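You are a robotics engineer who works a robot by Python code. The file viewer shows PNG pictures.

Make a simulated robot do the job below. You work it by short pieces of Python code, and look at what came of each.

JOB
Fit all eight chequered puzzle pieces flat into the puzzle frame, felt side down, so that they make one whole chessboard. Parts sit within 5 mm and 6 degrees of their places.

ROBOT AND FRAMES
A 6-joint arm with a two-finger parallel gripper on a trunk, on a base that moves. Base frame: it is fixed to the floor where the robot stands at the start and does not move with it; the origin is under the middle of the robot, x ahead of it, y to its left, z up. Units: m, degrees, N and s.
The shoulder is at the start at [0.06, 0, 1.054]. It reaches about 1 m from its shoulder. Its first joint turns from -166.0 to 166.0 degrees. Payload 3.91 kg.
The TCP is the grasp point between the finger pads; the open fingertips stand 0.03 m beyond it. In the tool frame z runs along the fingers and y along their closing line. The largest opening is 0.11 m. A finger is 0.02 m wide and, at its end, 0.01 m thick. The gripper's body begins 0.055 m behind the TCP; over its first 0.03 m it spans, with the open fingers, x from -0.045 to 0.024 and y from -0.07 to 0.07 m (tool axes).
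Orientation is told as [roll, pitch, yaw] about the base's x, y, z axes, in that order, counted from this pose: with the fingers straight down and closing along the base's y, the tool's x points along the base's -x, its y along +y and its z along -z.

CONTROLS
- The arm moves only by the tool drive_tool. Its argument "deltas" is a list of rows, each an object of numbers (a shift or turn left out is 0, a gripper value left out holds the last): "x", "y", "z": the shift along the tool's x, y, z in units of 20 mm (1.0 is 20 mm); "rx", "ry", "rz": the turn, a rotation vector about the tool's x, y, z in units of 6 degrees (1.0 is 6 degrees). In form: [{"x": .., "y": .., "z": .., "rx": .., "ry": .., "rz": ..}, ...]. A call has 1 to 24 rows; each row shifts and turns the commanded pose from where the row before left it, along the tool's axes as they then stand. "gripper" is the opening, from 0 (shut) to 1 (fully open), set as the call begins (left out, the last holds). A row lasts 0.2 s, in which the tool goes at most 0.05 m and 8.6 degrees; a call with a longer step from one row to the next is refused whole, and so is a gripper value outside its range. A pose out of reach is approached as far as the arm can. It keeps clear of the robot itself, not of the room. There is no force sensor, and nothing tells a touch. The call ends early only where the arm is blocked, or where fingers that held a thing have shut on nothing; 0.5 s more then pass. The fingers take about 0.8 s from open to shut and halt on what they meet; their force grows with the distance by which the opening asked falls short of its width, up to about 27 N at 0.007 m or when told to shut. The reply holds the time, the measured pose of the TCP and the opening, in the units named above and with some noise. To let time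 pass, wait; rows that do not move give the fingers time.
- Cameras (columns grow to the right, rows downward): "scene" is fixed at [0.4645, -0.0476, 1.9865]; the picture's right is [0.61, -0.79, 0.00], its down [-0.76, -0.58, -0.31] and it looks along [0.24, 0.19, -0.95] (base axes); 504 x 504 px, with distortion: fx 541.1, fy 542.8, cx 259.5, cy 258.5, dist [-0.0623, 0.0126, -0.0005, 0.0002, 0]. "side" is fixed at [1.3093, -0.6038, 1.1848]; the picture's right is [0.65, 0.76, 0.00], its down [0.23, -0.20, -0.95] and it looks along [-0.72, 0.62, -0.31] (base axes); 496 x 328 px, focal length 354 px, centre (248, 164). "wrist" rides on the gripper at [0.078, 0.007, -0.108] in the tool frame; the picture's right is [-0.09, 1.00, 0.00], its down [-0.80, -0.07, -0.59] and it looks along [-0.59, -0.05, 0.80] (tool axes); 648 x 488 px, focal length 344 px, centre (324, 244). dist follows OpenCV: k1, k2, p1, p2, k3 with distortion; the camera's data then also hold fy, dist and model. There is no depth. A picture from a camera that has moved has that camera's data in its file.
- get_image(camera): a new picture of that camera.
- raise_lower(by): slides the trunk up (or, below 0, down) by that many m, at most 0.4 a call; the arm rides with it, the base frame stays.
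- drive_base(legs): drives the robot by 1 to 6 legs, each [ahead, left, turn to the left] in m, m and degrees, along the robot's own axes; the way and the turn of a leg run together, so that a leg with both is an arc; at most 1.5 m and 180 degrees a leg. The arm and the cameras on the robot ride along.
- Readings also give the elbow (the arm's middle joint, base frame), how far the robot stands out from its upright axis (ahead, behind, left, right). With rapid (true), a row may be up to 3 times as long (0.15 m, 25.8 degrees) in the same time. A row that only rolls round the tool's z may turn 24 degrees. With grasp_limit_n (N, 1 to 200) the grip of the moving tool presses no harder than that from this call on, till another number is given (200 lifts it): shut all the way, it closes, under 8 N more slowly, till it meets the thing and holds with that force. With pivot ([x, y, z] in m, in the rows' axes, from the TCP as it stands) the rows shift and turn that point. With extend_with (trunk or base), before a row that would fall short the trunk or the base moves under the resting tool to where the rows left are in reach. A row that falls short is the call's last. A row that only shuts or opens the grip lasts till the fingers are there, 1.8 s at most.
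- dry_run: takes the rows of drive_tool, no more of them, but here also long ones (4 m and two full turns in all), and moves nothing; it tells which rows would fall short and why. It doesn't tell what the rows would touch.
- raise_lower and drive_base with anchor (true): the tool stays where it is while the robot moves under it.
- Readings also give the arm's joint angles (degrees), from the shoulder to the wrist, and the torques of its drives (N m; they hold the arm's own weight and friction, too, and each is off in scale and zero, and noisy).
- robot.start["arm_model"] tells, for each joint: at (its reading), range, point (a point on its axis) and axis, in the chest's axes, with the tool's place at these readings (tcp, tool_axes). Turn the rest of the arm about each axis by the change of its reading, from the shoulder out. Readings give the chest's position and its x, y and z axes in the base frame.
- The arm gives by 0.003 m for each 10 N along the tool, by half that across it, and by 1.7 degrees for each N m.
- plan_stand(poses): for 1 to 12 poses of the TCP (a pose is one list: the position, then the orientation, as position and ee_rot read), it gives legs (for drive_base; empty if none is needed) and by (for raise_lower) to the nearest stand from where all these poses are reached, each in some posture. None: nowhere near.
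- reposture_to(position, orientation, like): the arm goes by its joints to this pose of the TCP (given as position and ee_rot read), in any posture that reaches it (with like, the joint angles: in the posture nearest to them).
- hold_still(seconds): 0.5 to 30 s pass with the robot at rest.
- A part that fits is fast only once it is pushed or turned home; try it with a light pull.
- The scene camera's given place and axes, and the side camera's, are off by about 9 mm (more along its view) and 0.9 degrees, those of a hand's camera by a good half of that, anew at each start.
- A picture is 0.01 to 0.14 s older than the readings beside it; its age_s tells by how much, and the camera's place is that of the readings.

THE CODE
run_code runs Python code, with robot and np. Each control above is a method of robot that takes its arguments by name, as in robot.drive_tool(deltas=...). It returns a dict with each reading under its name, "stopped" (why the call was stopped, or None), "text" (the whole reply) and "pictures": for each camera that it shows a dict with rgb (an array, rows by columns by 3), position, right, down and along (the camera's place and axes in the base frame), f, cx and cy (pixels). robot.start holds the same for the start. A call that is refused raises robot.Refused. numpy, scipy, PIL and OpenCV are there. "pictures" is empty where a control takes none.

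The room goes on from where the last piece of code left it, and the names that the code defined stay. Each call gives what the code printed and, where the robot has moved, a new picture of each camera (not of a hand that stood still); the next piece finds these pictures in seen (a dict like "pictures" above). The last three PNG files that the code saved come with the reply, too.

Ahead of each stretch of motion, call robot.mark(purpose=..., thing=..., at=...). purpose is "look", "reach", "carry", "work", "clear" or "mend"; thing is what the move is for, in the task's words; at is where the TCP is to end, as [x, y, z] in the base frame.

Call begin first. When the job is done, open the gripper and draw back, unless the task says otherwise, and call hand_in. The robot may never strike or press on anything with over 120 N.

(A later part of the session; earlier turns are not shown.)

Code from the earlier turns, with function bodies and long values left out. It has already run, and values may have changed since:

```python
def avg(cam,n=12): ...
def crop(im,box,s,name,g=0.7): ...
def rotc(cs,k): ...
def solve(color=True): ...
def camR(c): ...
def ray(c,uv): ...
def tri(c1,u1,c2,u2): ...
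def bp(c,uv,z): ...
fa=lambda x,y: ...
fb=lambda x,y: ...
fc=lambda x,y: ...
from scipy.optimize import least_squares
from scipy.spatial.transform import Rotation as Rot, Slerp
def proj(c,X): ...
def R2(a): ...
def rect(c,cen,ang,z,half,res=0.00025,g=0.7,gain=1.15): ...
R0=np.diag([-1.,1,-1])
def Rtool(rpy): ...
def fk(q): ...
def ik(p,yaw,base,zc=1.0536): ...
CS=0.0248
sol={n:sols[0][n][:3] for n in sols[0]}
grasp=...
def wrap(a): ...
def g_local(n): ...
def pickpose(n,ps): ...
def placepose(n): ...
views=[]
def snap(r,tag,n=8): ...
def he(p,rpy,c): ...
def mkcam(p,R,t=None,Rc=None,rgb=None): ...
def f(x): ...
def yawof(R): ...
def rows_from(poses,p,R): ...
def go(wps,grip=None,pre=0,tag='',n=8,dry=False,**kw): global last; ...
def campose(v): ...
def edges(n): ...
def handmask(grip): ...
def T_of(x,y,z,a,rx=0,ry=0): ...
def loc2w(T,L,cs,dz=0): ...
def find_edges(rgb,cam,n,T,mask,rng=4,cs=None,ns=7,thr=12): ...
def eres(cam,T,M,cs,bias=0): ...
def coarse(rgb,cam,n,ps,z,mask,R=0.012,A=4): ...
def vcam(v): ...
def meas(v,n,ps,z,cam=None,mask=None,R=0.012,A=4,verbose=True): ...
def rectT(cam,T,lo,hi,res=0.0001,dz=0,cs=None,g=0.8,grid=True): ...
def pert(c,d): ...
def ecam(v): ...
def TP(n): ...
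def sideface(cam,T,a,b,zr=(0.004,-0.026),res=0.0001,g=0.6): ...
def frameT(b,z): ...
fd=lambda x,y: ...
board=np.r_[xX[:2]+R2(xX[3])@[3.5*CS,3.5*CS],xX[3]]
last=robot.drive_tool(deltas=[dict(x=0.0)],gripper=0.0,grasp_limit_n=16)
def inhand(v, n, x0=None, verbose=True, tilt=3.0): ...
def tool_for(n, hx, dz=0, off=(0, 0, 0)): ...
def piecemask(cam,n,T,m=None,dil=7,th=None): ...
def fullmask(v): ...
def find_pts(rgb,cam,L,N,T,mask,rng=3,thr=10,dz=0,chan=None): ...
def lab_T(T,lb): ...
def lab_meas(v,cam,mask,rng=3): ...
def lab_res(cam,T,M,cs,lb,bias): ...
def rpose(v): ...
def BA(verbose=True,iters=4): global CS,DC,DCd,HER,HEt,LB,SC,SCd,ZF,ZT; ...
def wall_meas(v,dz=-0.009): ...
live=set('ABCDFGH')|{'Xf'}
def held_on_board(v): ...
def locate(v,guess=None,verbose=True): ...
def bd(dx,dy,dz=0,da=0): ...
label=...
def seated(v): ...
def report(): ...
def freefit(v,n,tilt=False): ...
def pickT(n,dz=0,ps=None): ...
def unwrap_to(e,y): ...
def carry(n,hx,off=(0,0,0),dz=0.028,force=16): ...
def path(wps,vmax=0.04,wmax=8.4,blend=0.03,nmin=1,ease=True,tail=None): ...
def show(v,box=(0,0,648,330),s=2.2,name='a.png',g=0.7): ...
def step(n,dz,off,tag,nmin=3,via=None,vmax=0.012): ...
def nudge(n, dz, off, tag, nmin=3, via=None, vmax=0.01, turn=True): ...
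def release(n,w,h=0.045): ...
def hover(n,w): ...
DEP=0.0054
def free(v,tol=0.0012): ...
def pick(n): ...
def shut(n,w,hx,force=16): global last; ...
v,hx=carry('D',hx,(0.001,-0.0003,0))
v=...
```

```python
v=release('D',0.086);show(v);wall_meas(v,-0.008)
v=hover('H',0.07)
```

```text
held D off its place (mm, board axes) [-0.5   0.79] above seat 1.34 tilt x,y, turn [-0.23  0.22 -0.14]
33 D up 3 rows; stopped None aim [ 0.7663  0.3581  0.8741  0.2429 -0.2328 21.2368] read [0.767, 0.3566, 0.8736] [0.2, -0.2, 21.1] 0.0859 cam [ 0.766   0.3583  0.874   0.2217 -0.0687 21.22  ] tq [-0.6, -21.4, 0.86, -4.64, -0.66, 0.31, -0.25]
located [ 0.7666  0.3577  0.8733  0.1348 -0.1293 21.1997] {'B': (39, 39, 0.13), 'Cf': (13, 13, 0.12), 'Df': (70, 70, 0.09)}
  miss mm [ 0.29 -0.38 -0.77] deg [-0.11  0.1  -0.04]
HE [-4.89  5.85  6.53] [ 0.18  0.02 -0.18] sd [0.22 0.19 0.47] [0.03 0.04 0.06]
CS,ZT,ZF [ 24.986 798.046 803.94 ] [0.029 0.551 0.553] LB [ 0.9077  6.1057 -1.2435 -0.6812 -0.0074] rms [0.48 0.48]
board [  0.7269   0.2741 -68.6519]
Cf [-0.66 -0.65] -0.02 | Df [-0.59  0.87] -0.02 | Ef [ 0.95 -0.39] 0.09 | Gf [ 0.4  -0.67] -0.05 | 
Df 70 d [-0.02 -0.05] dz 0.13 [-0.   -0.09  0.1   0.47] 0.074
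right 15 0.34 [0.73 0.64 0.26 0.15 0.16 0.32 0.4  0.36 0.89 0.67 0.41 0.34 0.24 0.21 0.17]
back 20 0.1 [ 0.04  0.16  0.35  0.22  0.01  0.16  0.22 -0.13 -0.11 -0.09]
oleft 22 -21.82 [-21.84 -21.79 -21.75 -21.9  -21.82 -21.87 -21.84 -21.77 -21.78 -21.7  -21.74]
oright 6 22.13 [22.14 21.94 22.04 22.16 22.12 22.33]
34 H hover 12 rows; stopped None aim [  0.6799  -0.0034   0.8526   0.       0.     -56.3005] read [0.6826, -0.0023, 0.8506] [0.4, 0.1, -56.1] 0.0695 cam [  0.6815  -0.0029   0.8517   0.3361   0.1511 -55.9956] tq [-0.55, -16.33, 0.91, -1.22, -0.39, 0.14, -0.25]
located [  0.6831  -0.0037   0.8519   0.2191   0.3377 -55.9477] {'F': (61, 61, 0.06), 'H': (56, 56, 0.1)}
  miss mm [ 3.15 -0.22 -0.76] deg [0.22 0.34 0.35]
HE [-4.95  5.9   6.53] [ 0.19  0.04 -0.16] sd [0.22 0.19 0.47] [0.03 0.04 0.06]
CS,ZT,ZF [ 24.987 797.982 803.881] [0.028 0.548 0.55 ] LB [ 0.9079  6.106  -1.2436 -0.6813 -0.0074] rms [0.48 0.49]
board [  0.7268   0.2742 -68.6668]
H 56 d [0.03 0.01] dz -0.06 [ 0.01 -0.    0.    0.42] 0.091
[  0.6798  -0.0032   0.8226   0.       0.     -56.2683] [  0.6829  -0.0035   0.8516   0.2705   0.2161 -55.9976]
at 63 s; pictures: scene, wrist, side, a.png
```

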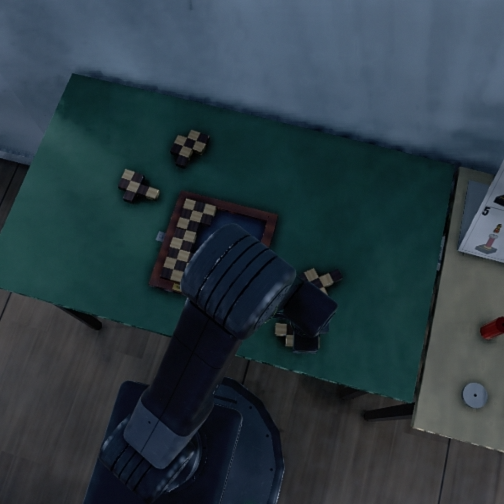

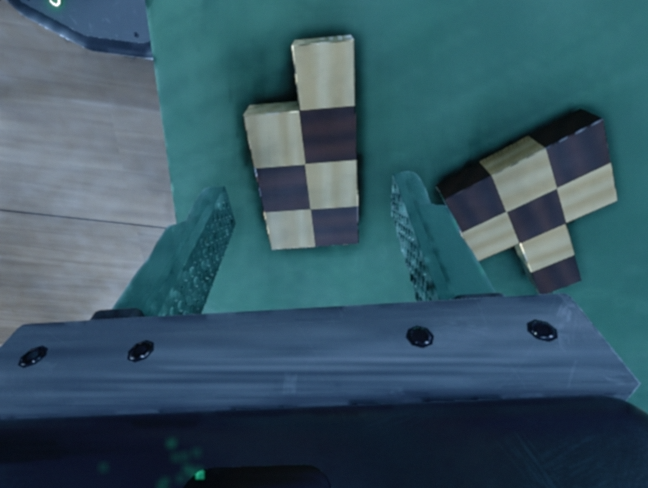

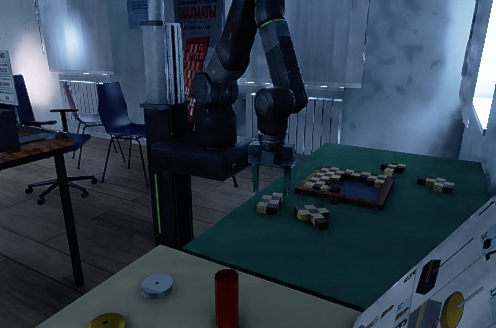

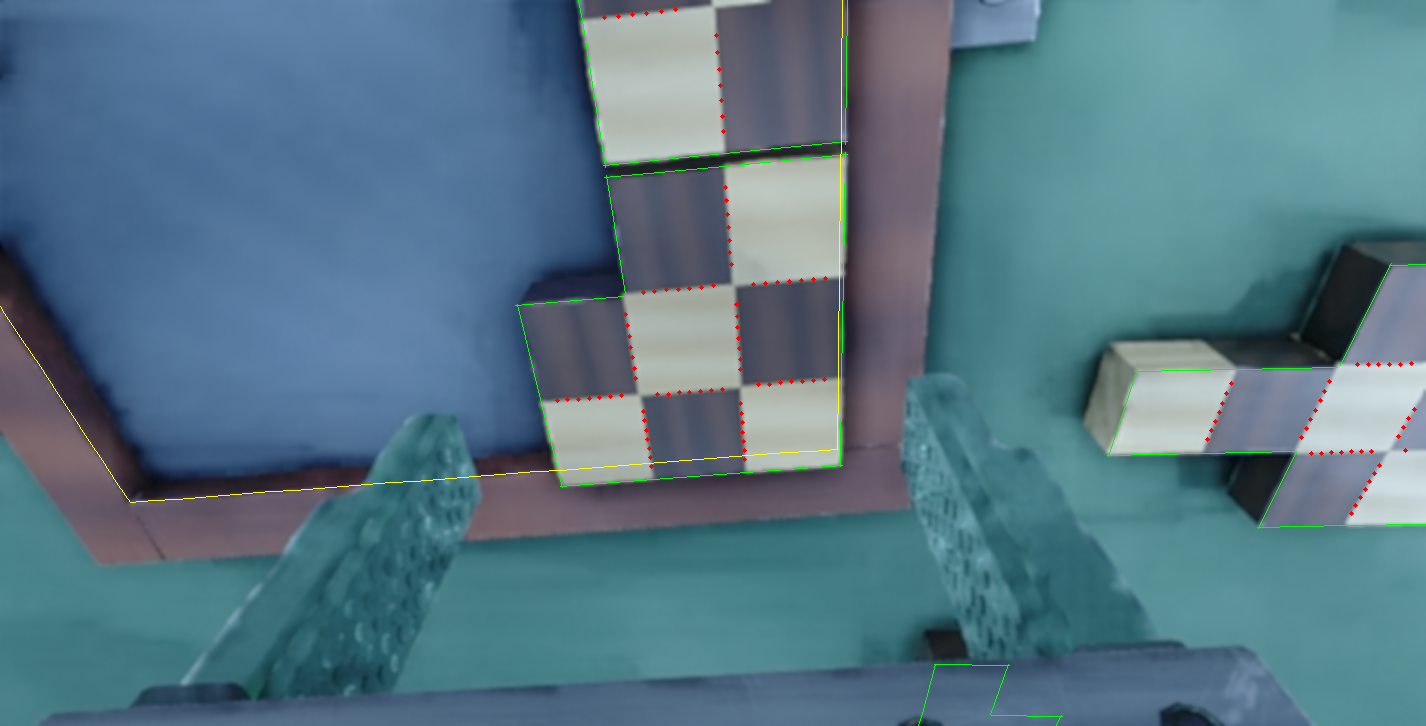

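```python
v,hx=pick('H');hx=shut('H',0.049,hx)
v,hx=carry('H',hx,(-0.0012,-0.0012,0))
BA(False,3);report();held_on_board(v);show(v);wall_meas(v,-0.008)
```

```text
35 H at 3 rows; stopped None aim [  0.6798  -0.0032   0.8216   0.       0.     -56.2683] read [0.6786, -0.0025, 0.822] [-0.1, -0.1, -56.4] 0.0695 cam [  0.6787  -0.0012   0.8217  -0.075   -0.0526 -56.3817] tq [-0.36, -17.23, 0.88, -0.25, -0.13, 0.14, -0.33]
located [  0.6792  -0.0024   0.822   -0.2219  -0.104  -56.4185] {'F': (52, 52, 0.06), 'H': (56, 56, 0.07)}
  miss mm [-0.58  0.85  0.46] deg [-0.22 -0.1  -0.15]
in hand H 88 grasp pt [  1.48   0.03 -24.94] ang [ 0.18  0.05 -0.56] bias 0.38 rms 0.077
shut 0.0491 None
in hand H 87 grasp pt [  1.82  -0.3  -25.02] ang [ 0.16  0.16 -1.06] bias 0.37 rms 0.08
37 H over 11 rows; stopped None aim [  0.8145   0.2526   0.8569   0.       0.     -68.6668] read [0.8131, 0.2517, 0.8574] [0.0, -0.3, -68.4] 0.0491 cam [  0.8132   0.252    0.8578   0.0301  -0.1152 -68.4273] tq [-0.57, -22.11, 0.79, -4.45, -0.72, 0.3, -0.26]
in hand H 87 grasp pt [  1.55  -0.27 -24.49] ang [ 0.11  0.07 -0.44] bias 0.42 rms 0.08
located [  0.8131   0.2519   0.8574   0.0149  -0.1102 -68.3302] {'Ef': (55, 55, 0.05)}
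  miss mm [-1.37 -0.66  0.52] deg [ 0.01 -0.11  0.34]
held H off its place (mm, board axes) [-1.3  -2.97] above seat 29.04 tilt x,y, turn [ 0.09 -0.55  0.44]
HE [-4.98  5.94  6.54] [ 0.2   0.04 -0.16] sd [0.21 0.18 0.47] [0.03 0.03 0.06]
CS,ZT,ZF [ 24.987 797.956 803.867] [0.027 0.539 0.54 ] LB [ 0.9079  6.106  -1.2436 -0.6813 -0.0074] rms [0.48 0.49]
board [  0.7268   0.2742 -68.6746]
Cf [-0.66 -0.65] -0.02 | Df [-0.59  0.87] -0.02 | Ef [ 0.96 -0.39] 0.09 | Gf [ 0.41 -0.67] -0.05 | 
held H off its place (mm, board axes) [-1.3  -2.98] above seat 29.04 tilt x,y, turn [ 0.09 -0.56  0.44]
back 5 0.99 [1.03 0.98 0.99 0.98 1.22]
oright 18 21.96 [21.98 21.87 21.79 21.98 22.06 21.94 21.95 22.1  22.17]
at 68 s; pictures: scene, wrist, side, a.png
```

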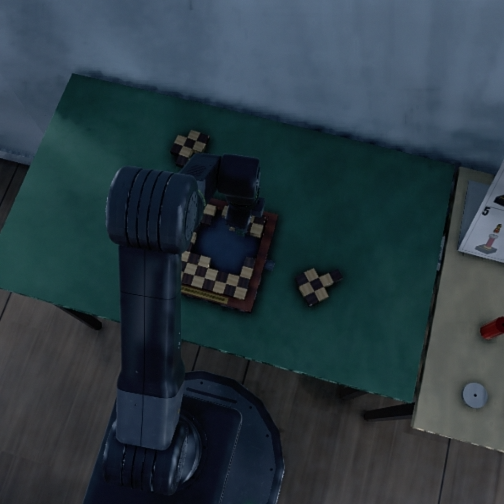

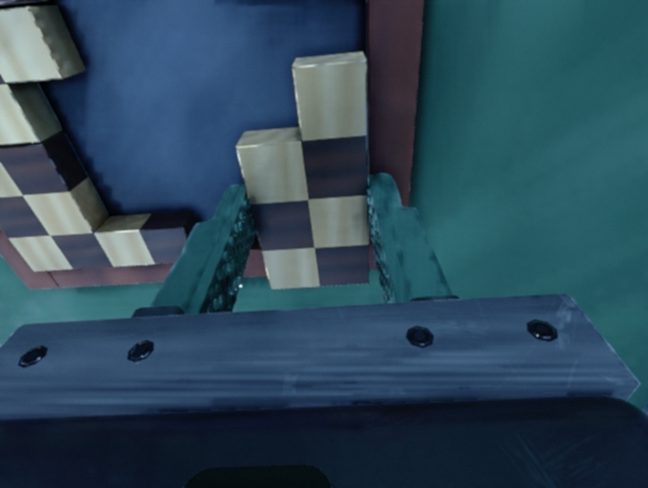

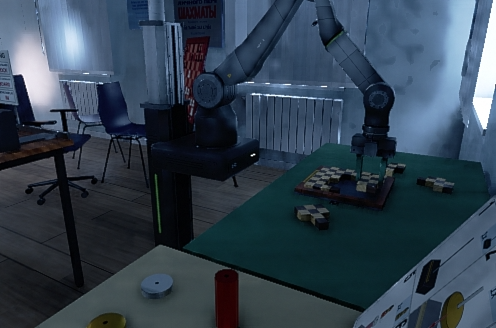

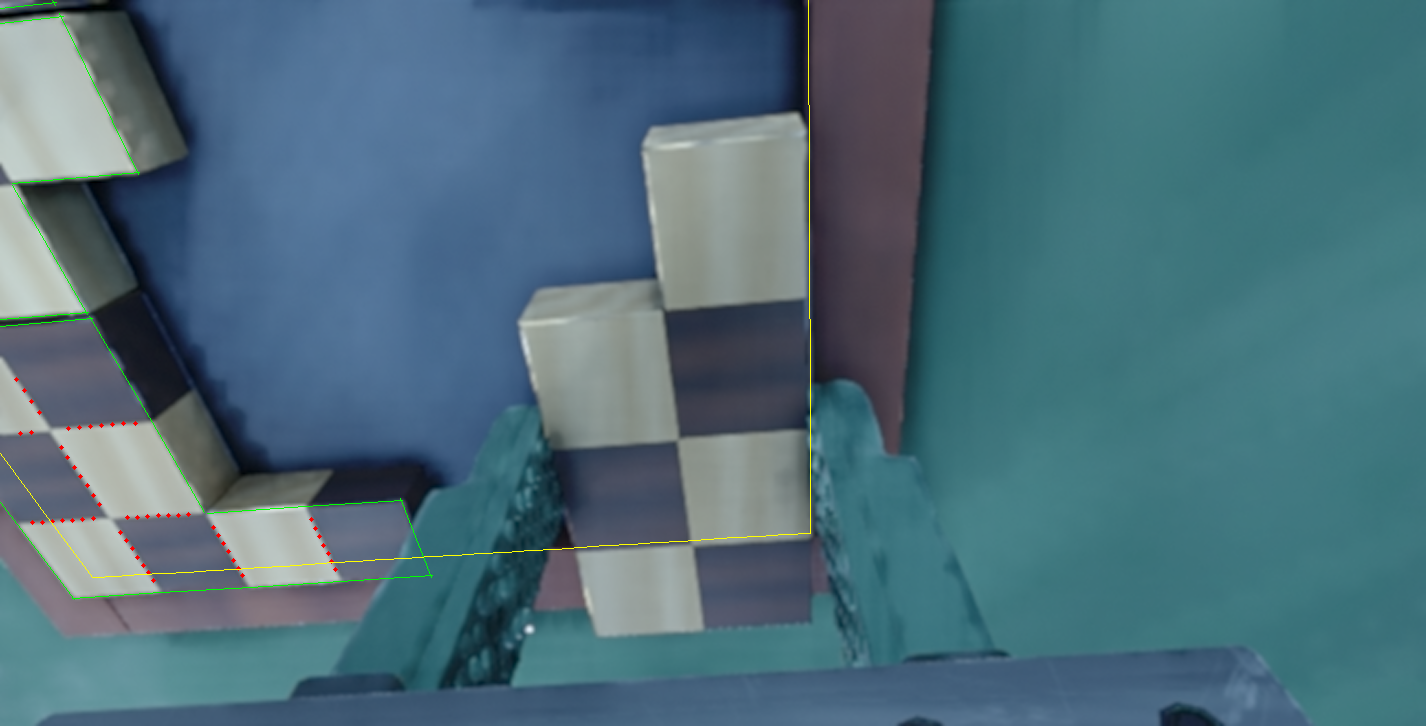

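```python
v=nudge('H',5,(-1.0,-1.2,0.05),'in',vmax=0.013)
if free(v,0.0016): v=nudge('H',0.8,(1.4,1.4,0),'seat',via=1.5)
```

```text
38 H in 3 rows; stopped None aim [  0.8148   0.2523   0.8334   0.0182  -0.1147 -68.7302] read [0.8154, 0.2512, 0.8328] [0.4, -0.1, -68.9] 0.0491 cam [  0.814    0.2528   0.8331   0.5725  -0.0819 -68.8891] tq [-0.33, -23.86, 0.87, -3.63, -0.49, 0.14, -0.31]
in hand H 87 grasp pt [  1.58  -0.26 -24.54] ang [ 0.1   0.07 -0.45] bias 0.42 rms 0.081
located [  0.8151   0.253    0.8335   0.4417  -0.0619 -68.8405] {'Ef': (35, 35, 0.04)}
  miss mm [0.29 0.69 0.11] deg [ 0.42  0.05 -0.11]
held H off its place (mm, board axes) [-1.53 -0.51] above seat 5.06 tilt x,y, turn [ 0.51 -0.51 -0.07]
39 H seat 3 rows; stopped None aim [  0.818    0.251    0.8292   0.4417  -0.0619 -68.7733] read [0.8175, 0.2508, 0.8282] [0.0, -0.1, -68.8] 0.0491 cam [  0.8164   0.2502   0.8288  -0.1012  -0.1289 -68.8367] tq [-0.25, -23.43, 0.89, -5.19, -0.66, -0.37, -0.29]
in hand H 87 grasp pt [  1.56  -0.28 -24.49] ang [ 0.11  0.09 -0.42] bias 0.43 rms 0.081
located [  0.8172   0.2506   0.8277  -0.024   -0.1298 -68.7875] {'Ef': (29, 29, 0.03)}
  miss mm [-0.79 -0.38 -1.53] deg [-0.47 -0.07 -0.01]
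held H off its place (mm, board axes) [1.47 0.32] above seat -0.68 tilt x,y, turn [ 0.06 -0.55 -0.  ]
at 70 s; pictures: scene, wrist, side
```

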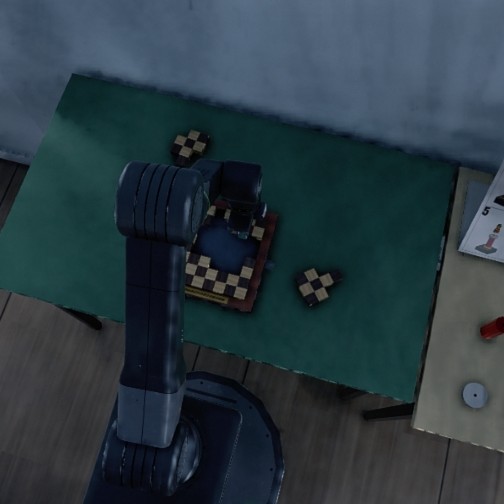

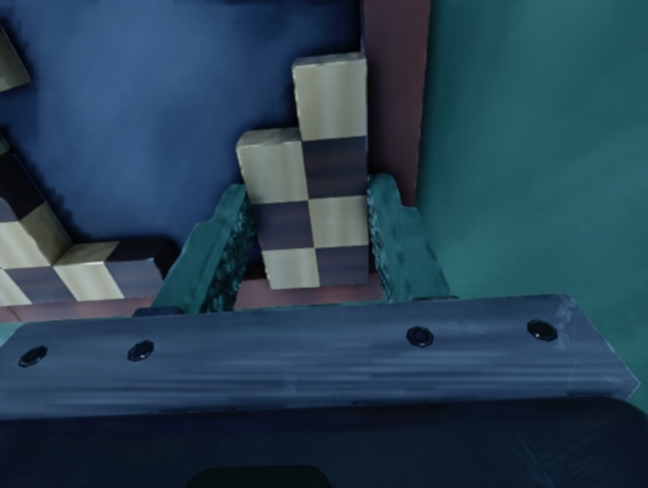

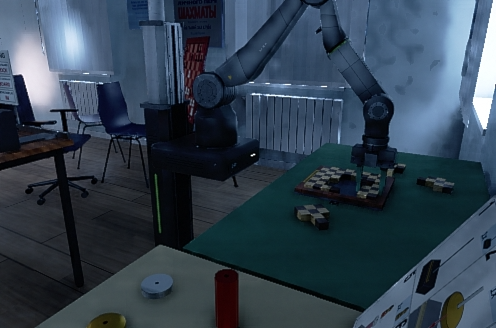

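```python
def outer_meas(v,cam):
    m=fullmask(v)
    for n in live: m=piecemask(cam,n,TP(n),m,th=0.009)
    t=np.linspace(-1.2,8.2,60);a=-.5-0.0218/CS;b=7.5+0.0221/CS;out={}
    for nm,L,N in(('l',np.c_[t*0+a,t],(-1,0)),('r',np.c_[t*0+b,t],(1,0)),('b',np.c_[t,t*0+b],(0,1))):
        M=find_pts(cam['rgb'],cam,L,[N]*60,TP('Xf'),m,3,thr=8,dz=-0.008,chan=(1,0,0))
        if len(M)>3: out[nm]=M
    return out
def outer_off(v):
    cam=ecam(v);T=TP('Xf')
    for nm,M in outer_meas(v,cam).items():
        q=(bp(cam,M[:,:2],T[0][2]-0.008)-T[0])@T[1];d=(q[:,1 if nm=='b' else 0]-(-.5 if nm=='l' else 7.5)*CS)*1e3;print(v['tag'],nm,len(M),np.median(d).round(2),d[::max(1,len(d)//6)].round(2))
for i in(29,33,37,38,39): outer_off(views[i])
def refine(v):
    rp=rpose(v);Rr=Rtool(rp[3:]);O=outer_meas(v,ecam(v));T=TP('Xf');Tw=(T[0]-[0,0,0.008],T[1])
    C=lambda d:mkcam(rp[:3]+d[:3],Rot.from_rotvec(d[3:6]).as_matrix()@Rr)
    def f(d):
        c=C(d);return np.concatenate([d[:3]/0.0015,d[3:6]/0.0018,[(d[6]-.42)/.08]]+[eres(c,TP(n),M,CS,d[6])/0.18 for n,M in v['M'].items()]+[eres(c,Tw,M,CS,0)/0.8 for M in O.values()])
    d=least_squares(f,v['d'],x_scale=[.001]*3+[.003]*3+[.3]).x
    v['d']=d;v['est']=np.r_[rp[:3]+d[:3],yawof(Rot.from_rotvec(d[3:6]).as_matrix()@Rr)]
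for i in(37,38,39): refine(views[i]);held_on_board(views[i]);wall_meas(views[i],-0.008)
show(v,(100,20,460,320),4)
```

```text
D over l 18 -21.7 [-21.7  -21.69 -21.61 -21.69 -21.69 -21.81]
D over r 6 22.36 [22.38 22.42 22.59 22.28 22.32 22.35]
D over b 15 21.67 [21.67 21.52 21.59 21.69 21.74 21.97 21.59 21.69]
D up l 18 -21.84 [-21.8  -21.76 -21.79 -21.81 -21.82 -21.77]
D up r 10 22.29 [22.19 21.99 22.27 22.12 22.34 22.27 22.39 22.31 22.36 22.32]
D up b 41 21.85 [21.85 21.66 21.82 21.82 21.92 21.85 21.78]
H over r 21 21.92 [21.48 21.58 21.88 21.87 22.01 21.94 21.7 ]
H over b 21 22.34 [22.2  22.4  22.37 22.37 22.4  22.37 22.11]
H in b 18 22.29 [22.39 22.27 22.36 22.19 22.22 22.39]
H seat b 16 21.3 [21.34 21.33 21.24 21.33 21.34 21.29 21.32 21.38]
held H off its place (mm, board axes) [-1.33 -3.07] above seat 28.83 tilt x,y, turn [ 0.05 -0.6   0.47]
back 5 0.83 [0.86 0.81 0.83 0.81 1.05]
oright 18 21.98 [22.04 21.91 21.82 22.   22.08 21.96 21.95 22.09 22.06]
held H off its place (mm, board axes) [-1.49 -0.63] above seat 4.86 tilt x,y, turn [ 0.47 -0.52 -0.05]
right 2 0.53 [0.34 0.72]
back 2 0.91 [0.88 0.93]
held H off its place (mm, board axes) [1.24 0.84] above seat 0.12 tilt x,y, turn [ 0.21 -0.53 -0.03]
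right 2 0.55 [0.7 0.4]
back 3 0.99 [0.8  1.01 0.99]
at 70 s; pictures: a.png
```

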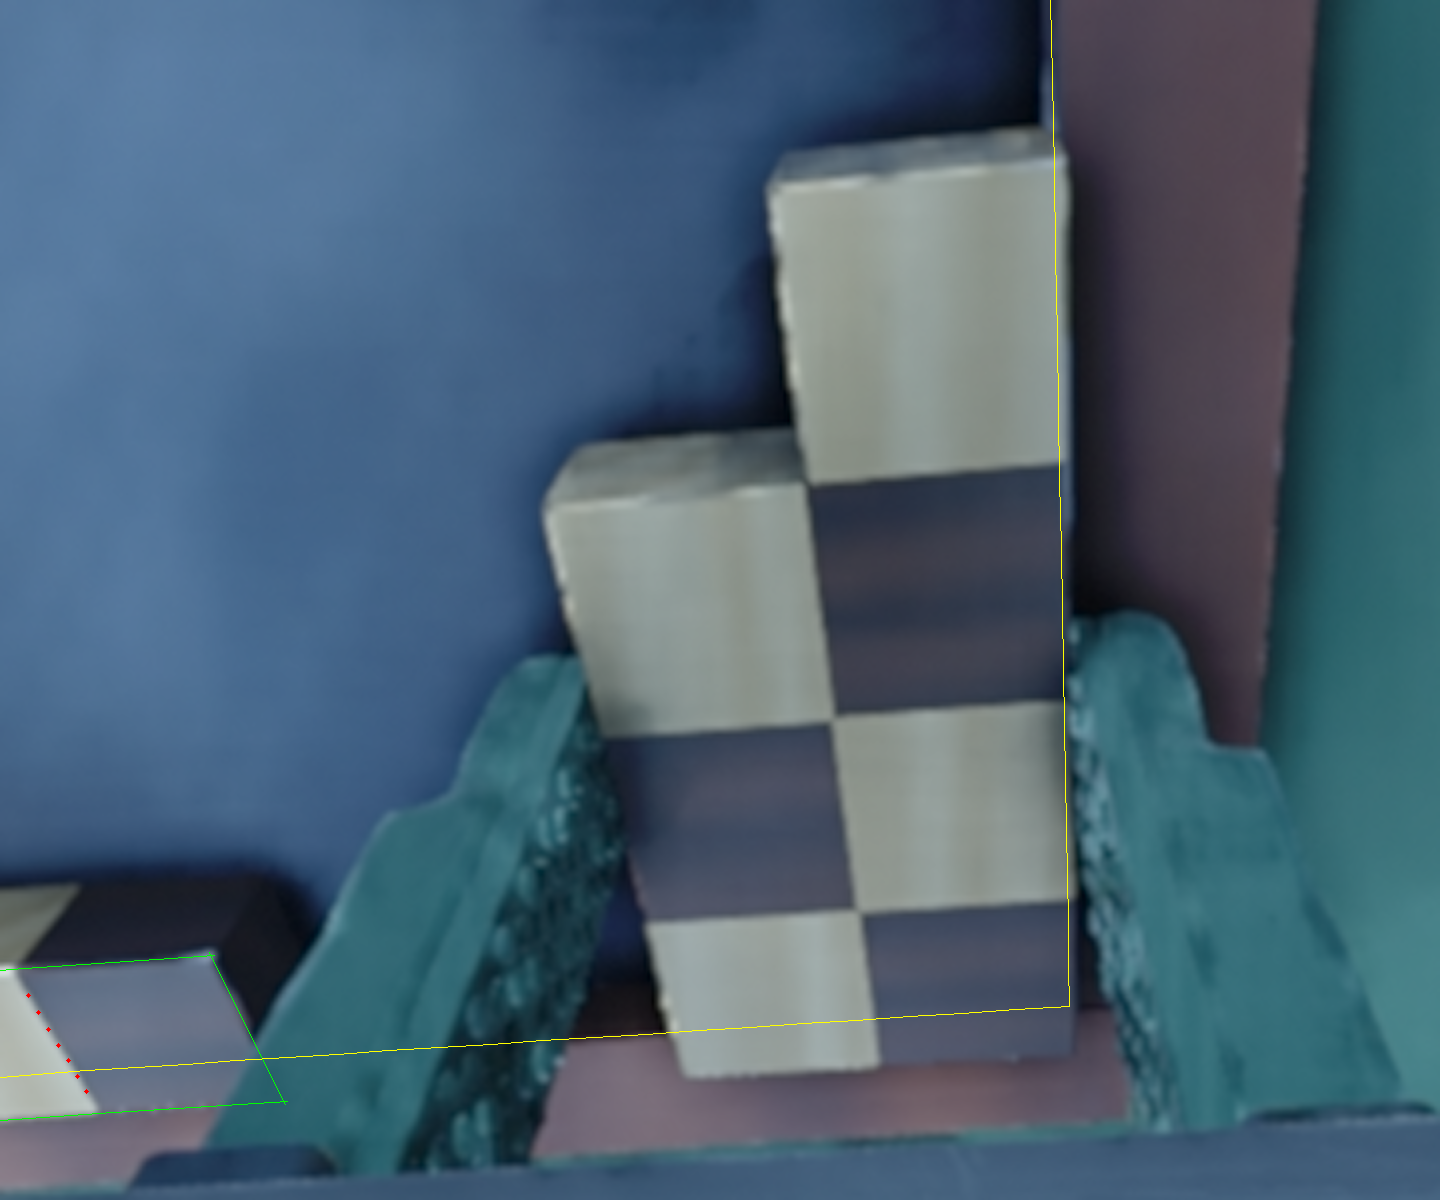

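```python
v=release('H',0.062);show(v)
grasp['A']=((3,5.5),90)
turn={'A':1}
def pickpose(n,ps):
    k=sol[n][0];d=wrap(board[2]+90*k-ps[2])
    if n in turn and d*turn[n]<0: d+=360*turn[n]
    return ps[:2]+R2(ps[2])@g_local(n)*CS,board[2]+90+grasp[n][1]-d
print(pickT('A'),ik(pickT('A')[:3],pickT('A')[5],(0.268,0.053,22)))
v=hover('A',0.11)
```

```text
held H off its place (mm, board axes) [1.24 0.84] above seat 0.12 tilt x,y, turn [ 0.21 -0.53 -0.03]
40 H up 3 rows; stopped None aim [  0.818    0.251    0.8742   0.4417  -0.0619 -68.7733] read [0.8171, 0.2488, 0.8741] [0.0, -0.1, -68.8] 0.0616 cam [  0.8176   0.2508   0.8734   0.0404   0.0223 -68.7789] tq [-0.26, -21.9, 0.92, -4.71, -0.61, 0.29, -0.29]
located [  0.8176   0.2498   0.8738   0.0632   0.1761 -68.8756] {'Ef': (61, 61, 0.07), 'Hf': (56, 56, 0.06)}
  miss mm [-0.31 -1.12 -0.4 ] deg [-0.38  0.24 -0.1 ]
HE [-4.95  5.94  6.47] [ 0.2   0.05 -0.16] sd [0.2  0.17 0.46] [0.03 0.03 0.06]
CS,ZT,ZF [ 24.979 798.063 803.99 ] [0.026 0.524 0.522] LB [ 0.9079  6.1061 -1.2436 -0.6814 -0.0074] rms [0.47 0.49]
board [  0.7268   0.2741 -68.6775]
Cf [-0.66 -0.65] -0.02 | Df [-0.59  0.87] -0.02 | Ef [ 0.96 -0.39] 0.08 | Gf [ 0.41 -0.67] -0.05 | Hf [0.87 0.86] 0.09 | 
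Hf 56 d [ 0.04 -0.01] dz -0.11 [-0.05 -0.27  0.28  0.45] 0.075
[  0.89471423   0.49023311   0.82266271   0.           0.         -74.66055453] (array([-19.2,  73.3,  41.7,   0.1,  65. , 115.8]), np.float64(0.0))
41 A hover 9 rows; stopped None aim [  0.8947   0.4902   0.8527   0.       0.     -74.6606] read [0.8952, 0.4907, 0.8516] [0.2, -0.3, -74.7] 0.1098 cam [  0.8949   0.4905   0.8541   0.1978  -0.3494 -74.6848] tq [-0.17, -30.52, 0.87, -6.53, -0.74, 0.12, -0.33]
located [  0.895    0.49     0.8527   0.1498  -0.2997 -74.9319] {'A': (63, 63, 0.05)}
  miss mm [ 0.31 -0.19  0.03] deg [ 0.15 -0.3  -0.27]
HE [-4.97  5.96  6.48] [ 0.2   0.05 -0.16] sd [0.19 0.17 0.46] [0.03 0.03 0.05]
CS,ZT,ZF [ 24.984 798.022 803.948] [0.024 0.514 0.513] LB [ 0.9079  6.1061 -1.2436 -0.6814 -0.0074] rms [0.47 0.49]
board [  0.7268   0.2741 -68.6752]
A 63 d [-0.  0.] dz 0.0 [ 0.01 -0.   -0.    0.44] 0.087
[  0.8948   0.4903   0.8226   0.       0.     -74.4413] [  0.8951   0.4901   0.8527   0.1401  -0.2944 -74.728 ]
at 74 s; pictures: scene, wrist, side, a.png
```

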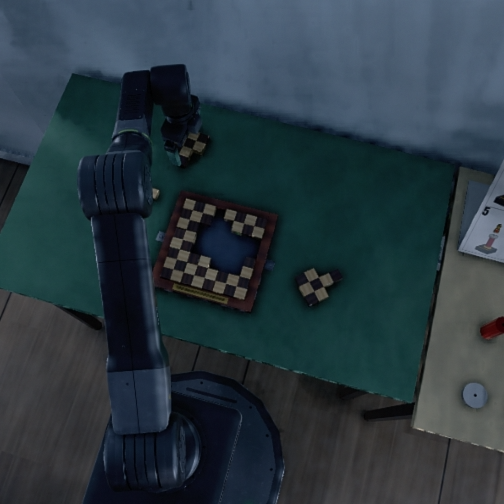

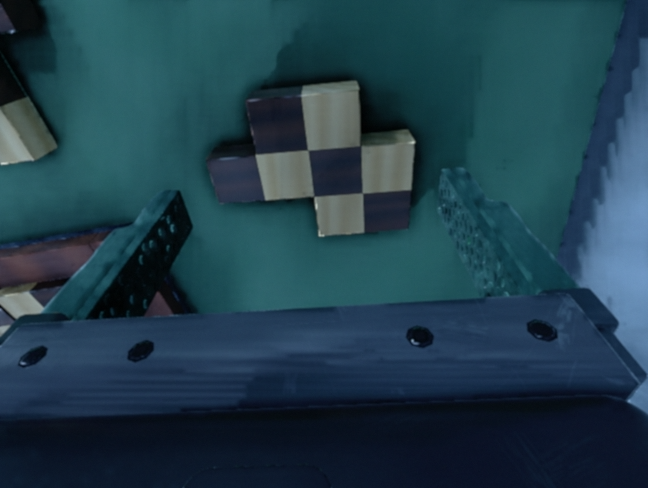

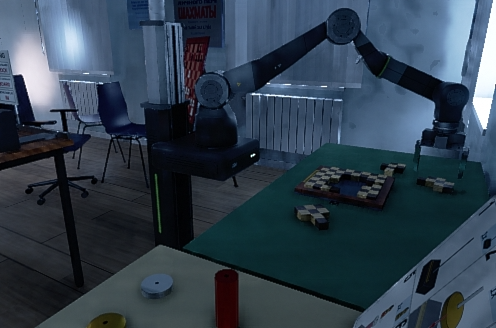

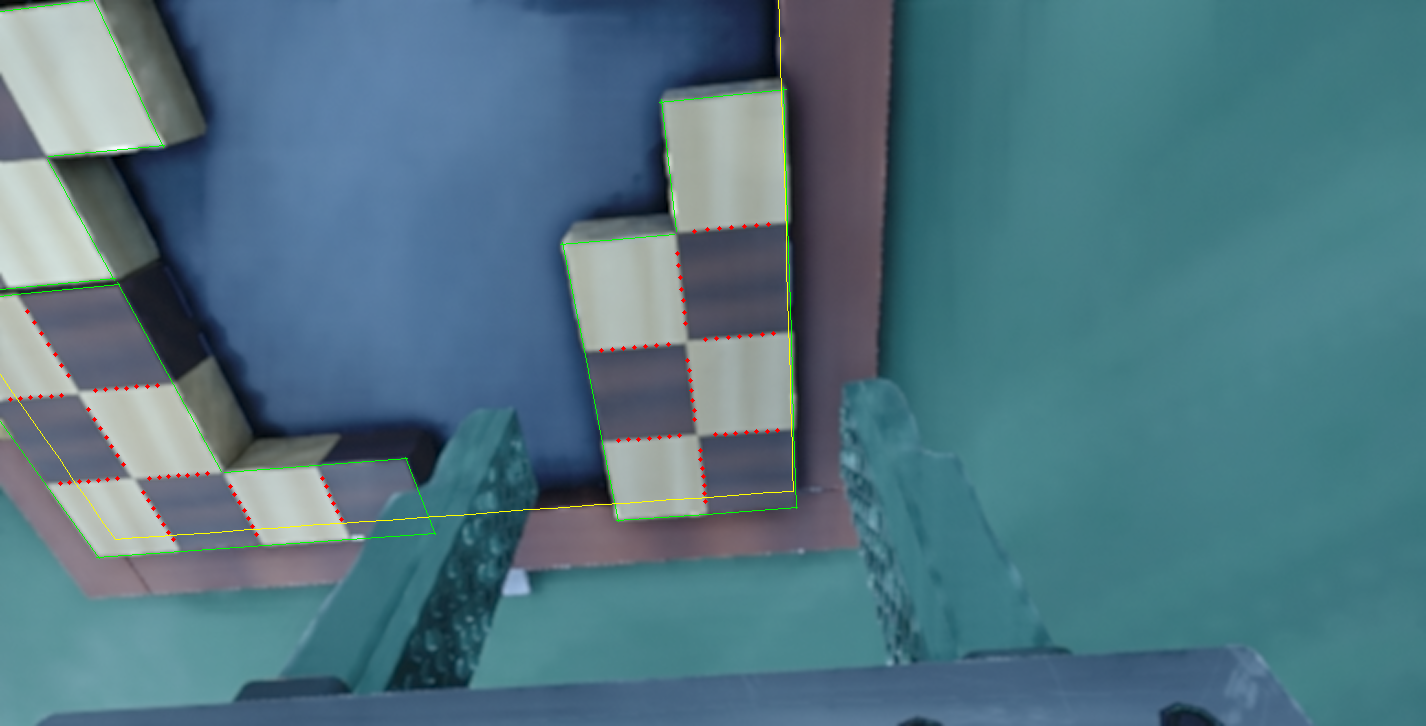

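```python
def carry_long(n,hx,off=(0,0,0),dz=0.028,dry=False):
    global last
    v=views[-1];cur=unwrap_to(v['est'],pickT(n)[5])
    h=hx.copy();th=90*sol[n][0]-90-grasp[n][1];g=loc2w(T_of(*hx[:6]),g_local(n)[None],CS)[0]
    h[:6]=np.r_[np.array([g[0],0])-R2(th)@g_local(n)*CS,g[2],th,0,0]
    t=tool_for(n,h,dz,off)
    w=np.ones(24);w[0]=0.25;w[1]=0.9;w[-2]=0.7;w[-1]=0.15;sy=np.cumsum(w)/w.sum()
    k=np.arange(1,25);ss=lambda x:(lambda u:u*u*(3-2*u))(np.clip(x,0,1))
    sx=ss((k-2)/20);zt=t[2]+0.02
    z=cur[2]+(zt-cur[2])*np.sin(np.clip(k/5,0,1)*np.pi/2)+(t[2]-zt)*ss((k-18)/6)
    P_=[(np.r_[cur[:2]+(t[:2]-cur[:2])*a,c],Rtool(cur[3:]+(t[3:]-cur[3:])*b)) for a,b,c in zip(sx,sy,z)]
    rows=rows_from(P_,cur[:3],Rtool(cur[3:]));assert max(abs(r['rz']) for r in rows)*6<8.58
    d=robot.dry_run(deltas=rows)['text'];print(d);assert 'every row' in d
    robot.mark(purpose='carry',thing=label[n],at=[*map(float,tool_for(n,h,0,off)[:3])]);live.discard(n)
    last=robot.drive_tool(deltas=rows);v=snap(last,n+' over');v['to']=t;print(last['stopped'],last['position'],last['ee_rot'],last['grip_width'],last['joint torques'])
    hx=inhand(v,n);locate(v);held_on_board(v);return v,hx
v,hx=pick('A');hx=shut('A',0.099,hx)
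v,hx=carry_long('A',hx,(0.0001,-0.0008,0))
BA(False,3);report();held_on_board(v);show(v)
```

```text
42 A at 3 rows; stopped None aim [  0.8948   0.4903   0.8216   0.       0.     -74.4413] read [0.8949, 0.4908, 0.822] [-0.1, 0.2, -74.7] 0.1098 cam [  0.8944   0.4903   0.8216   0.0479   0.2411 -74.6698] tq [-0.29, -30.9, 0.88, -6.43, -0.81, 0.13, -0.28]
located [  0.8955   0.4917   0.8219  -0.0021   0.2201 -74.7051] {'A': (63, 63, 0.07)}
  miss mm [0.68 1.43 0.29] deg [-0.    0.22 -0.26]
in hand A 99 grasp pt [  1.31  -1.03 -23.91] ang [ 0.28 -0.02 -0.27] bias 0.46 rms 0.081
shut 0.099 None
in hand A 99 grasp pt [  0.48  -0.16 -23.44] ang [ 0.29  0.01 -0.41] bias 0.46 rms 0.08
every row is in reach
None [0.7676, 0.3019, 0.8564] [0.2, 0.2, 111.3] 0.099 [-0.17, -22.08, 0.94, -3.62, -0.62, 0.2, -0.23]
in hand A 99 grasp pt [  0.42  -0.16 -23.31] ang [ 0.29  0.11 -0.35] bias 0.37 rms 0.073
located [  0.7692   0.3012   0.8545   0.2821   0.2776 111.3455] {'Ef': (8, 8, 0.03), 'Gf': (56, 56, 0.06), 'Cf': (17, 17, 0.09), 'Hf': (31, 31, 0.09), 'Df': (51, 51, 0.13), 'label': (9, 0.12)}
  miss mm [ 0.93 -1.88 -0.9 ] deg [0.28 0.28 0.02]
held A off its place (mm, board axes) [ 2.36 -0.57] above seat 27.23 tilt x,y, turn [-0.39  0.07  0.31]
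HE [-4.87  5.93  6.41] [ 0.2   0.05 -0.17] sd [0.19 0.17 0.46] [0.03 0.03 0.05]
CS,ZT,ZF [ 24.974 798.244 804.094] [0.023 0.505 0.504] LB [ 0.9048  6.106  -1.243  -0.6805 -0.0075] rms [0.47 0.49]
board [  0.7267   0.2741 -68.668 ]
Cf [-0.68 -0.62] -0.0 | Df [-0.63  0.96] -0.02 | Ef [ 0.94 -0.38] 0.08 | Gf [ 0.41 -0.66] -0.04 | Hf [0.76 0.77] 0.14 | 
held A off its place (mm, board axes) [ 2.18 -0.66] above seat 27.05 tilt x,y, turn [-0.36  0.05  0.3 ]
at 81 s; pictures: scene, wrist, side, a.png
```

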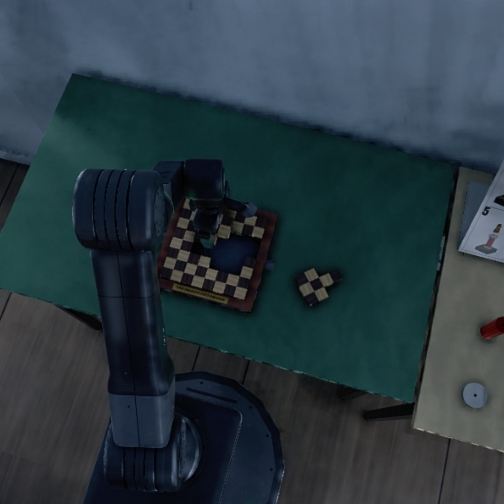

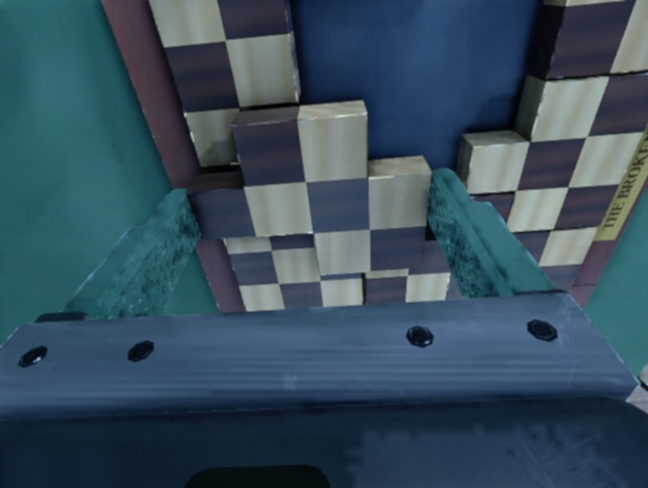

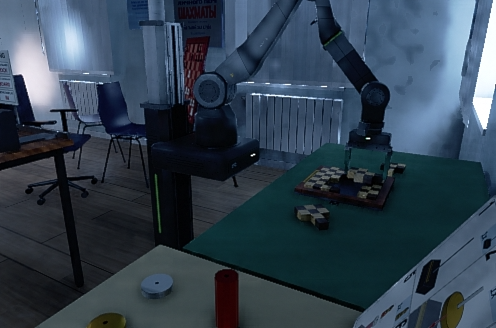

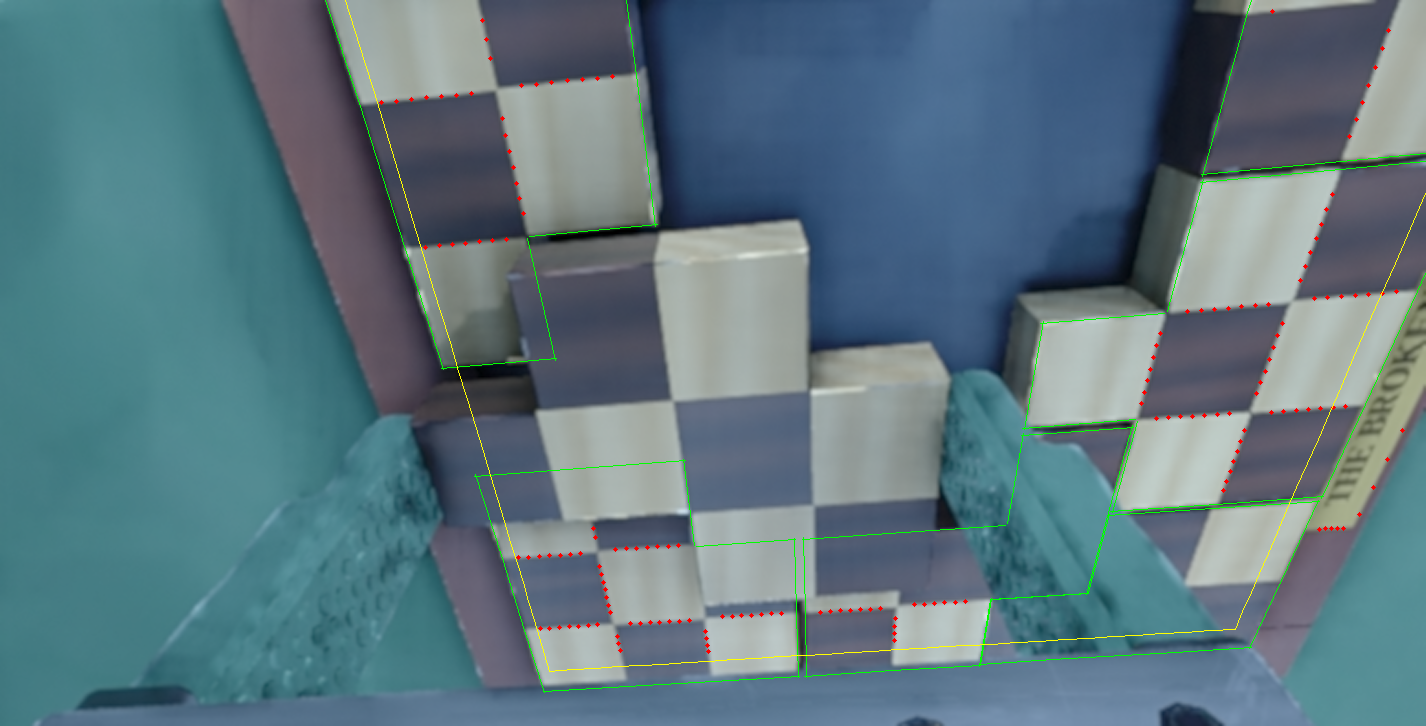

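```python
def held_off(v):
    n,hx,_=v['held'];e=v['est'];M=Rtool(e[3:])@R0;Th=T_of(*hx[:6]);T=(e[:3]+M@Th[0],M@Th[1])
    g=loc2w(T,g_local(n)[None],CS,-0.019)[0];d=(R2(-board[2])@(g[:2]-board[:2])-(np.array(grasp[n][0])-3.5)*CS)*1e3
    return np.r_[d,wrap(np.degrees(np.arctan2(T[1][1,0],T[1][0,0]))-board[2]-90*sol[n][0])]
v=nudge('A',22,(0.1,-0.7,0),'line')
o=held_off(v);print(o)
if abs(o[0]-0.05)<0.7 and o[1]<0.2 and abs(o[2])<0.4:
    v=nudge('A',5,(0.05,-0.7,0),'in')
    if free(v): v=nudge('A',1.4,(-1.1,1.3,0),'seat',via=1.5)
```

```text
45 A line 3 rows; stopped None aim [  0.7681   0.3032   0.8494   0.2458   0.2948 111.0392] read [0.7676, 0.3039, 0.8503] [0.1, 0.2, 111.2] 0.099 cam [  0.7666   0.3035   0.8508   0.0945   0.3855 111.2984] tq [-0.46, -21.64, 0.83, -3.56, -0.68, 0.15, -0.25]
in hand A 99 grasp pt [  0.31  -0.16 -23.16] ang [ 0.31  0.13 -0.32] bias 0.37 rms 0.075
located [  0.7683   0.3034   0.8504   0.1781   0.2656 111.241 ] {'Xf': (8, 8, 0.12), 'Gf': (55, 55, 0.06), 'Cf': (17, 17, 0.06), 'Hf': (30, 30, 0.09), 'Df': (50, 50, 0.08), 'label': (8, 0.06)}
  miss mm [0.16 0.13 1.04] deg [-0.07 -0.03  0.2 ]
held A off its place (mm, board axes) [ 0.13 -0.46] above seat 23.2 tilt x,y, turn [-0.31  0.06  0.22]
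[ 0.11223716 -0.56692366  0.21789656]
46 A in 3 rows; stopped None aim [  0.768    0.3034   0.8323   0.1781   0.2656 111.0231] read [0.7661, 0.3035, 0.8329] [0.1, 0.2, 111.2] 0.099 cam [  0.7663   0.3036   0.8334   0.2158   0.244  111.257 ] tq [-0.46, -22.88, 0.83, -3.19, -0.58, 0.15, -0.26]
in hand A 99 grasp pt [  0.31  -0.16 -23.17] ang [ 0.31  0.14 -0.35] bias 0.37 rms 0.071
located [  0.7676   0.3036   0.8332   0.1479   0.3006 111.2214] {'Gf': (49, 49, 0.07), 'Hf': (30, 30, 0.08), 'Df': (30, 30, 0.1)}
  miss mm [-0.44  0.26  0.93] deg [-0.03  0.04  0.2 ]
held A off its place (mm, board axes) [-0.35 -1.  ] above seat 5.91 tilt x,y, turn [-0.28  0.05  0.2 ]
47 A seat 3 rows; stopped None aim [  0.7695   0.3052   0.8287   0.1479   0.3006 111.0238] read [0.7683, 0.3047, 0.8272] [0.1, 0.2, 111.2] 0.099 cam [  0.7681   0.3062   0.8283   0.0559   0.2988 111.2088] tq [-0.38, -22.87, 0.86, -4.04, -0.54, 0.21, -0.34]
in hand A 99 grasp pt [  0.32  -0.16 -23.19] ang [ 0.31  0.15 -0.36] bias 0.37 rms 0.074
located [  0.7692   0.305    0.8283   0.1652   0.3567 111.2019] {'Gf': (40, 40, 0.07), 'Hf': (30, 30, 0.07), 'Df': (30, 30, 0.09)}
  miss mm [-0.31 -0.11 -0.39] deg [0.02 0.06 0.18]
held A off its place (mm, board axes) [-1.09  0.97] above seat 0.99 tilt x,y, turn [-0.31  0.    0.18]
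at 84 s; pictures: scene, wrist, side
```

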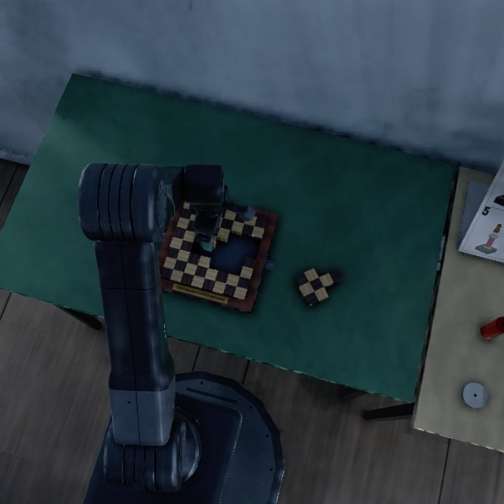

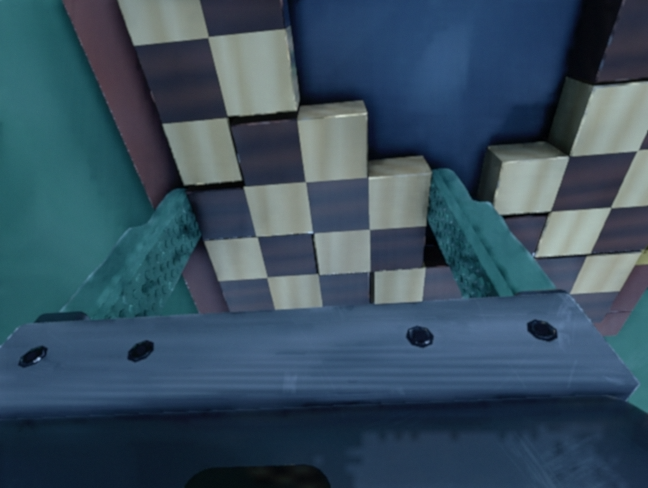

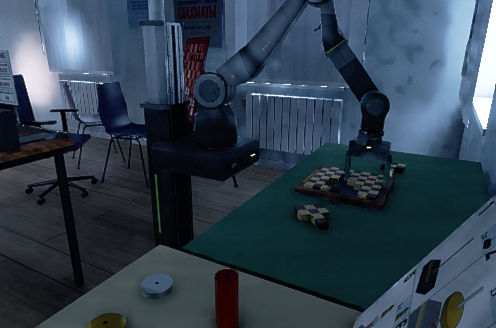

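```python
v=release('A',0.11);show(v)
grasp['F']=((6,4.0),0)
v=hover('F',0.092)
```

```text
held A off its place (mm, board axes) [-1.09  0.97] above seat 0.99 tilt x,y, turn [-0.31  0.    0.18]
48 A up 3 rows; stopped None aim [  0.7695   0.3052   0.8737   0.1479   0.3006 111.0238] read [0.7691, 0.304, 0.8732] [-0.2, 0.2, 110.9] 0.1099 cam [  0.7701   0.306    0.8734  -0.1017   0.1833 110.8471] tq [0.05, -20.73, 0.96, -4.19, -0.59, 0.3, -0.31]
located [  0.7698   0.3044   0.8722   0.0277   0.1791 110.9407] {'Gf': (56, 56, 0.08), 'Cf': (28, 28, 0.08), 'Hf': (30, 30, 0.13), 'Af': (63, 63, 0.24), 'Df': (70, 70, 0.07), 'label': (12, 0.06)}
  miss mm [ 0.35 -0.73 -1.48] deg [-0.12 -0.12 -0.08]
HE [-4.76  5.9   6.3 ] [ 0.2   0.04 -0.18] sd [0.17 0.16 0.45] [0.02 0.03 0.05]
CS,ZT,ZF [ 24.969 798.431 804.181] [0.023 0.497 0.494] LB [ 0.9021  6.1066 -1.2427 -0.68   -0.0076] rms [0.46 0.49]
board [  0.7266   0.2741 -68.6582]
Af [-1.19  0.88] -0.2 | Cf [-0.72 -0.57] 0.03 | Df [-0.72  1.07] -0.02 | Ef [ 0.95 -0.36] 0.08 | Gf [ 0.41 -0.66] -0.03 | Hf [0.81 0.79] 0.14 | 
Af 63 d [-0.01  0.01] dz -0.02 [0.03 0.26 0.11 0.38] 0.079
49 F hover 9 rows; stopped None aim [  0.7979   0.034    0.853    0.       0.     152.426 ] read [0.7981, 0.0339, 0.8532] [-0.1, -0.3, 152.2] 0.093 cam [  0.7986   0.0336   0.8534  -0.1449  -0.2038 152.2196] tq [-0.41, -21.15, 0.92, -3.12, -0.61, 0.13, -0.24]
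located [  0.7995   0.0335   0.8524  -0.1161  -0.2091 152.1394] {'F': (63, 63, 0.08), 'Hf': (11, 11, 0.05)}
  miss mm [ 1.57 -0.48 -0.65] deg [-0.12 -0.21 -0.29]
HE [-4.75  5.93  6.28] [ 0.2   0.04 -0.17] sd [0.17 0.16 0.45] [0.02 0.03 0.05]
CS,ZT,ZF [ 24.961 798.452 804.317] [0.022 0.49  0.489] LB [ 0.9021  6.1066 -1.2427 -0.68   -0.0076] rms [0.47 0.49]
board [  0.7265   0.2741 -68.6716]
F 63 d [ 0.   -0.01] dz -0.01 [-0.03 -0.    0.    0.44] 0.09
[  0.7979   0.034    0.8231   0.       0.     152.3975] [  0.7994   0.0335   0.8523  -0.1474  -0.2294 152.1689]
at 88 s; pictures: scene, wrist, side, a.png
```

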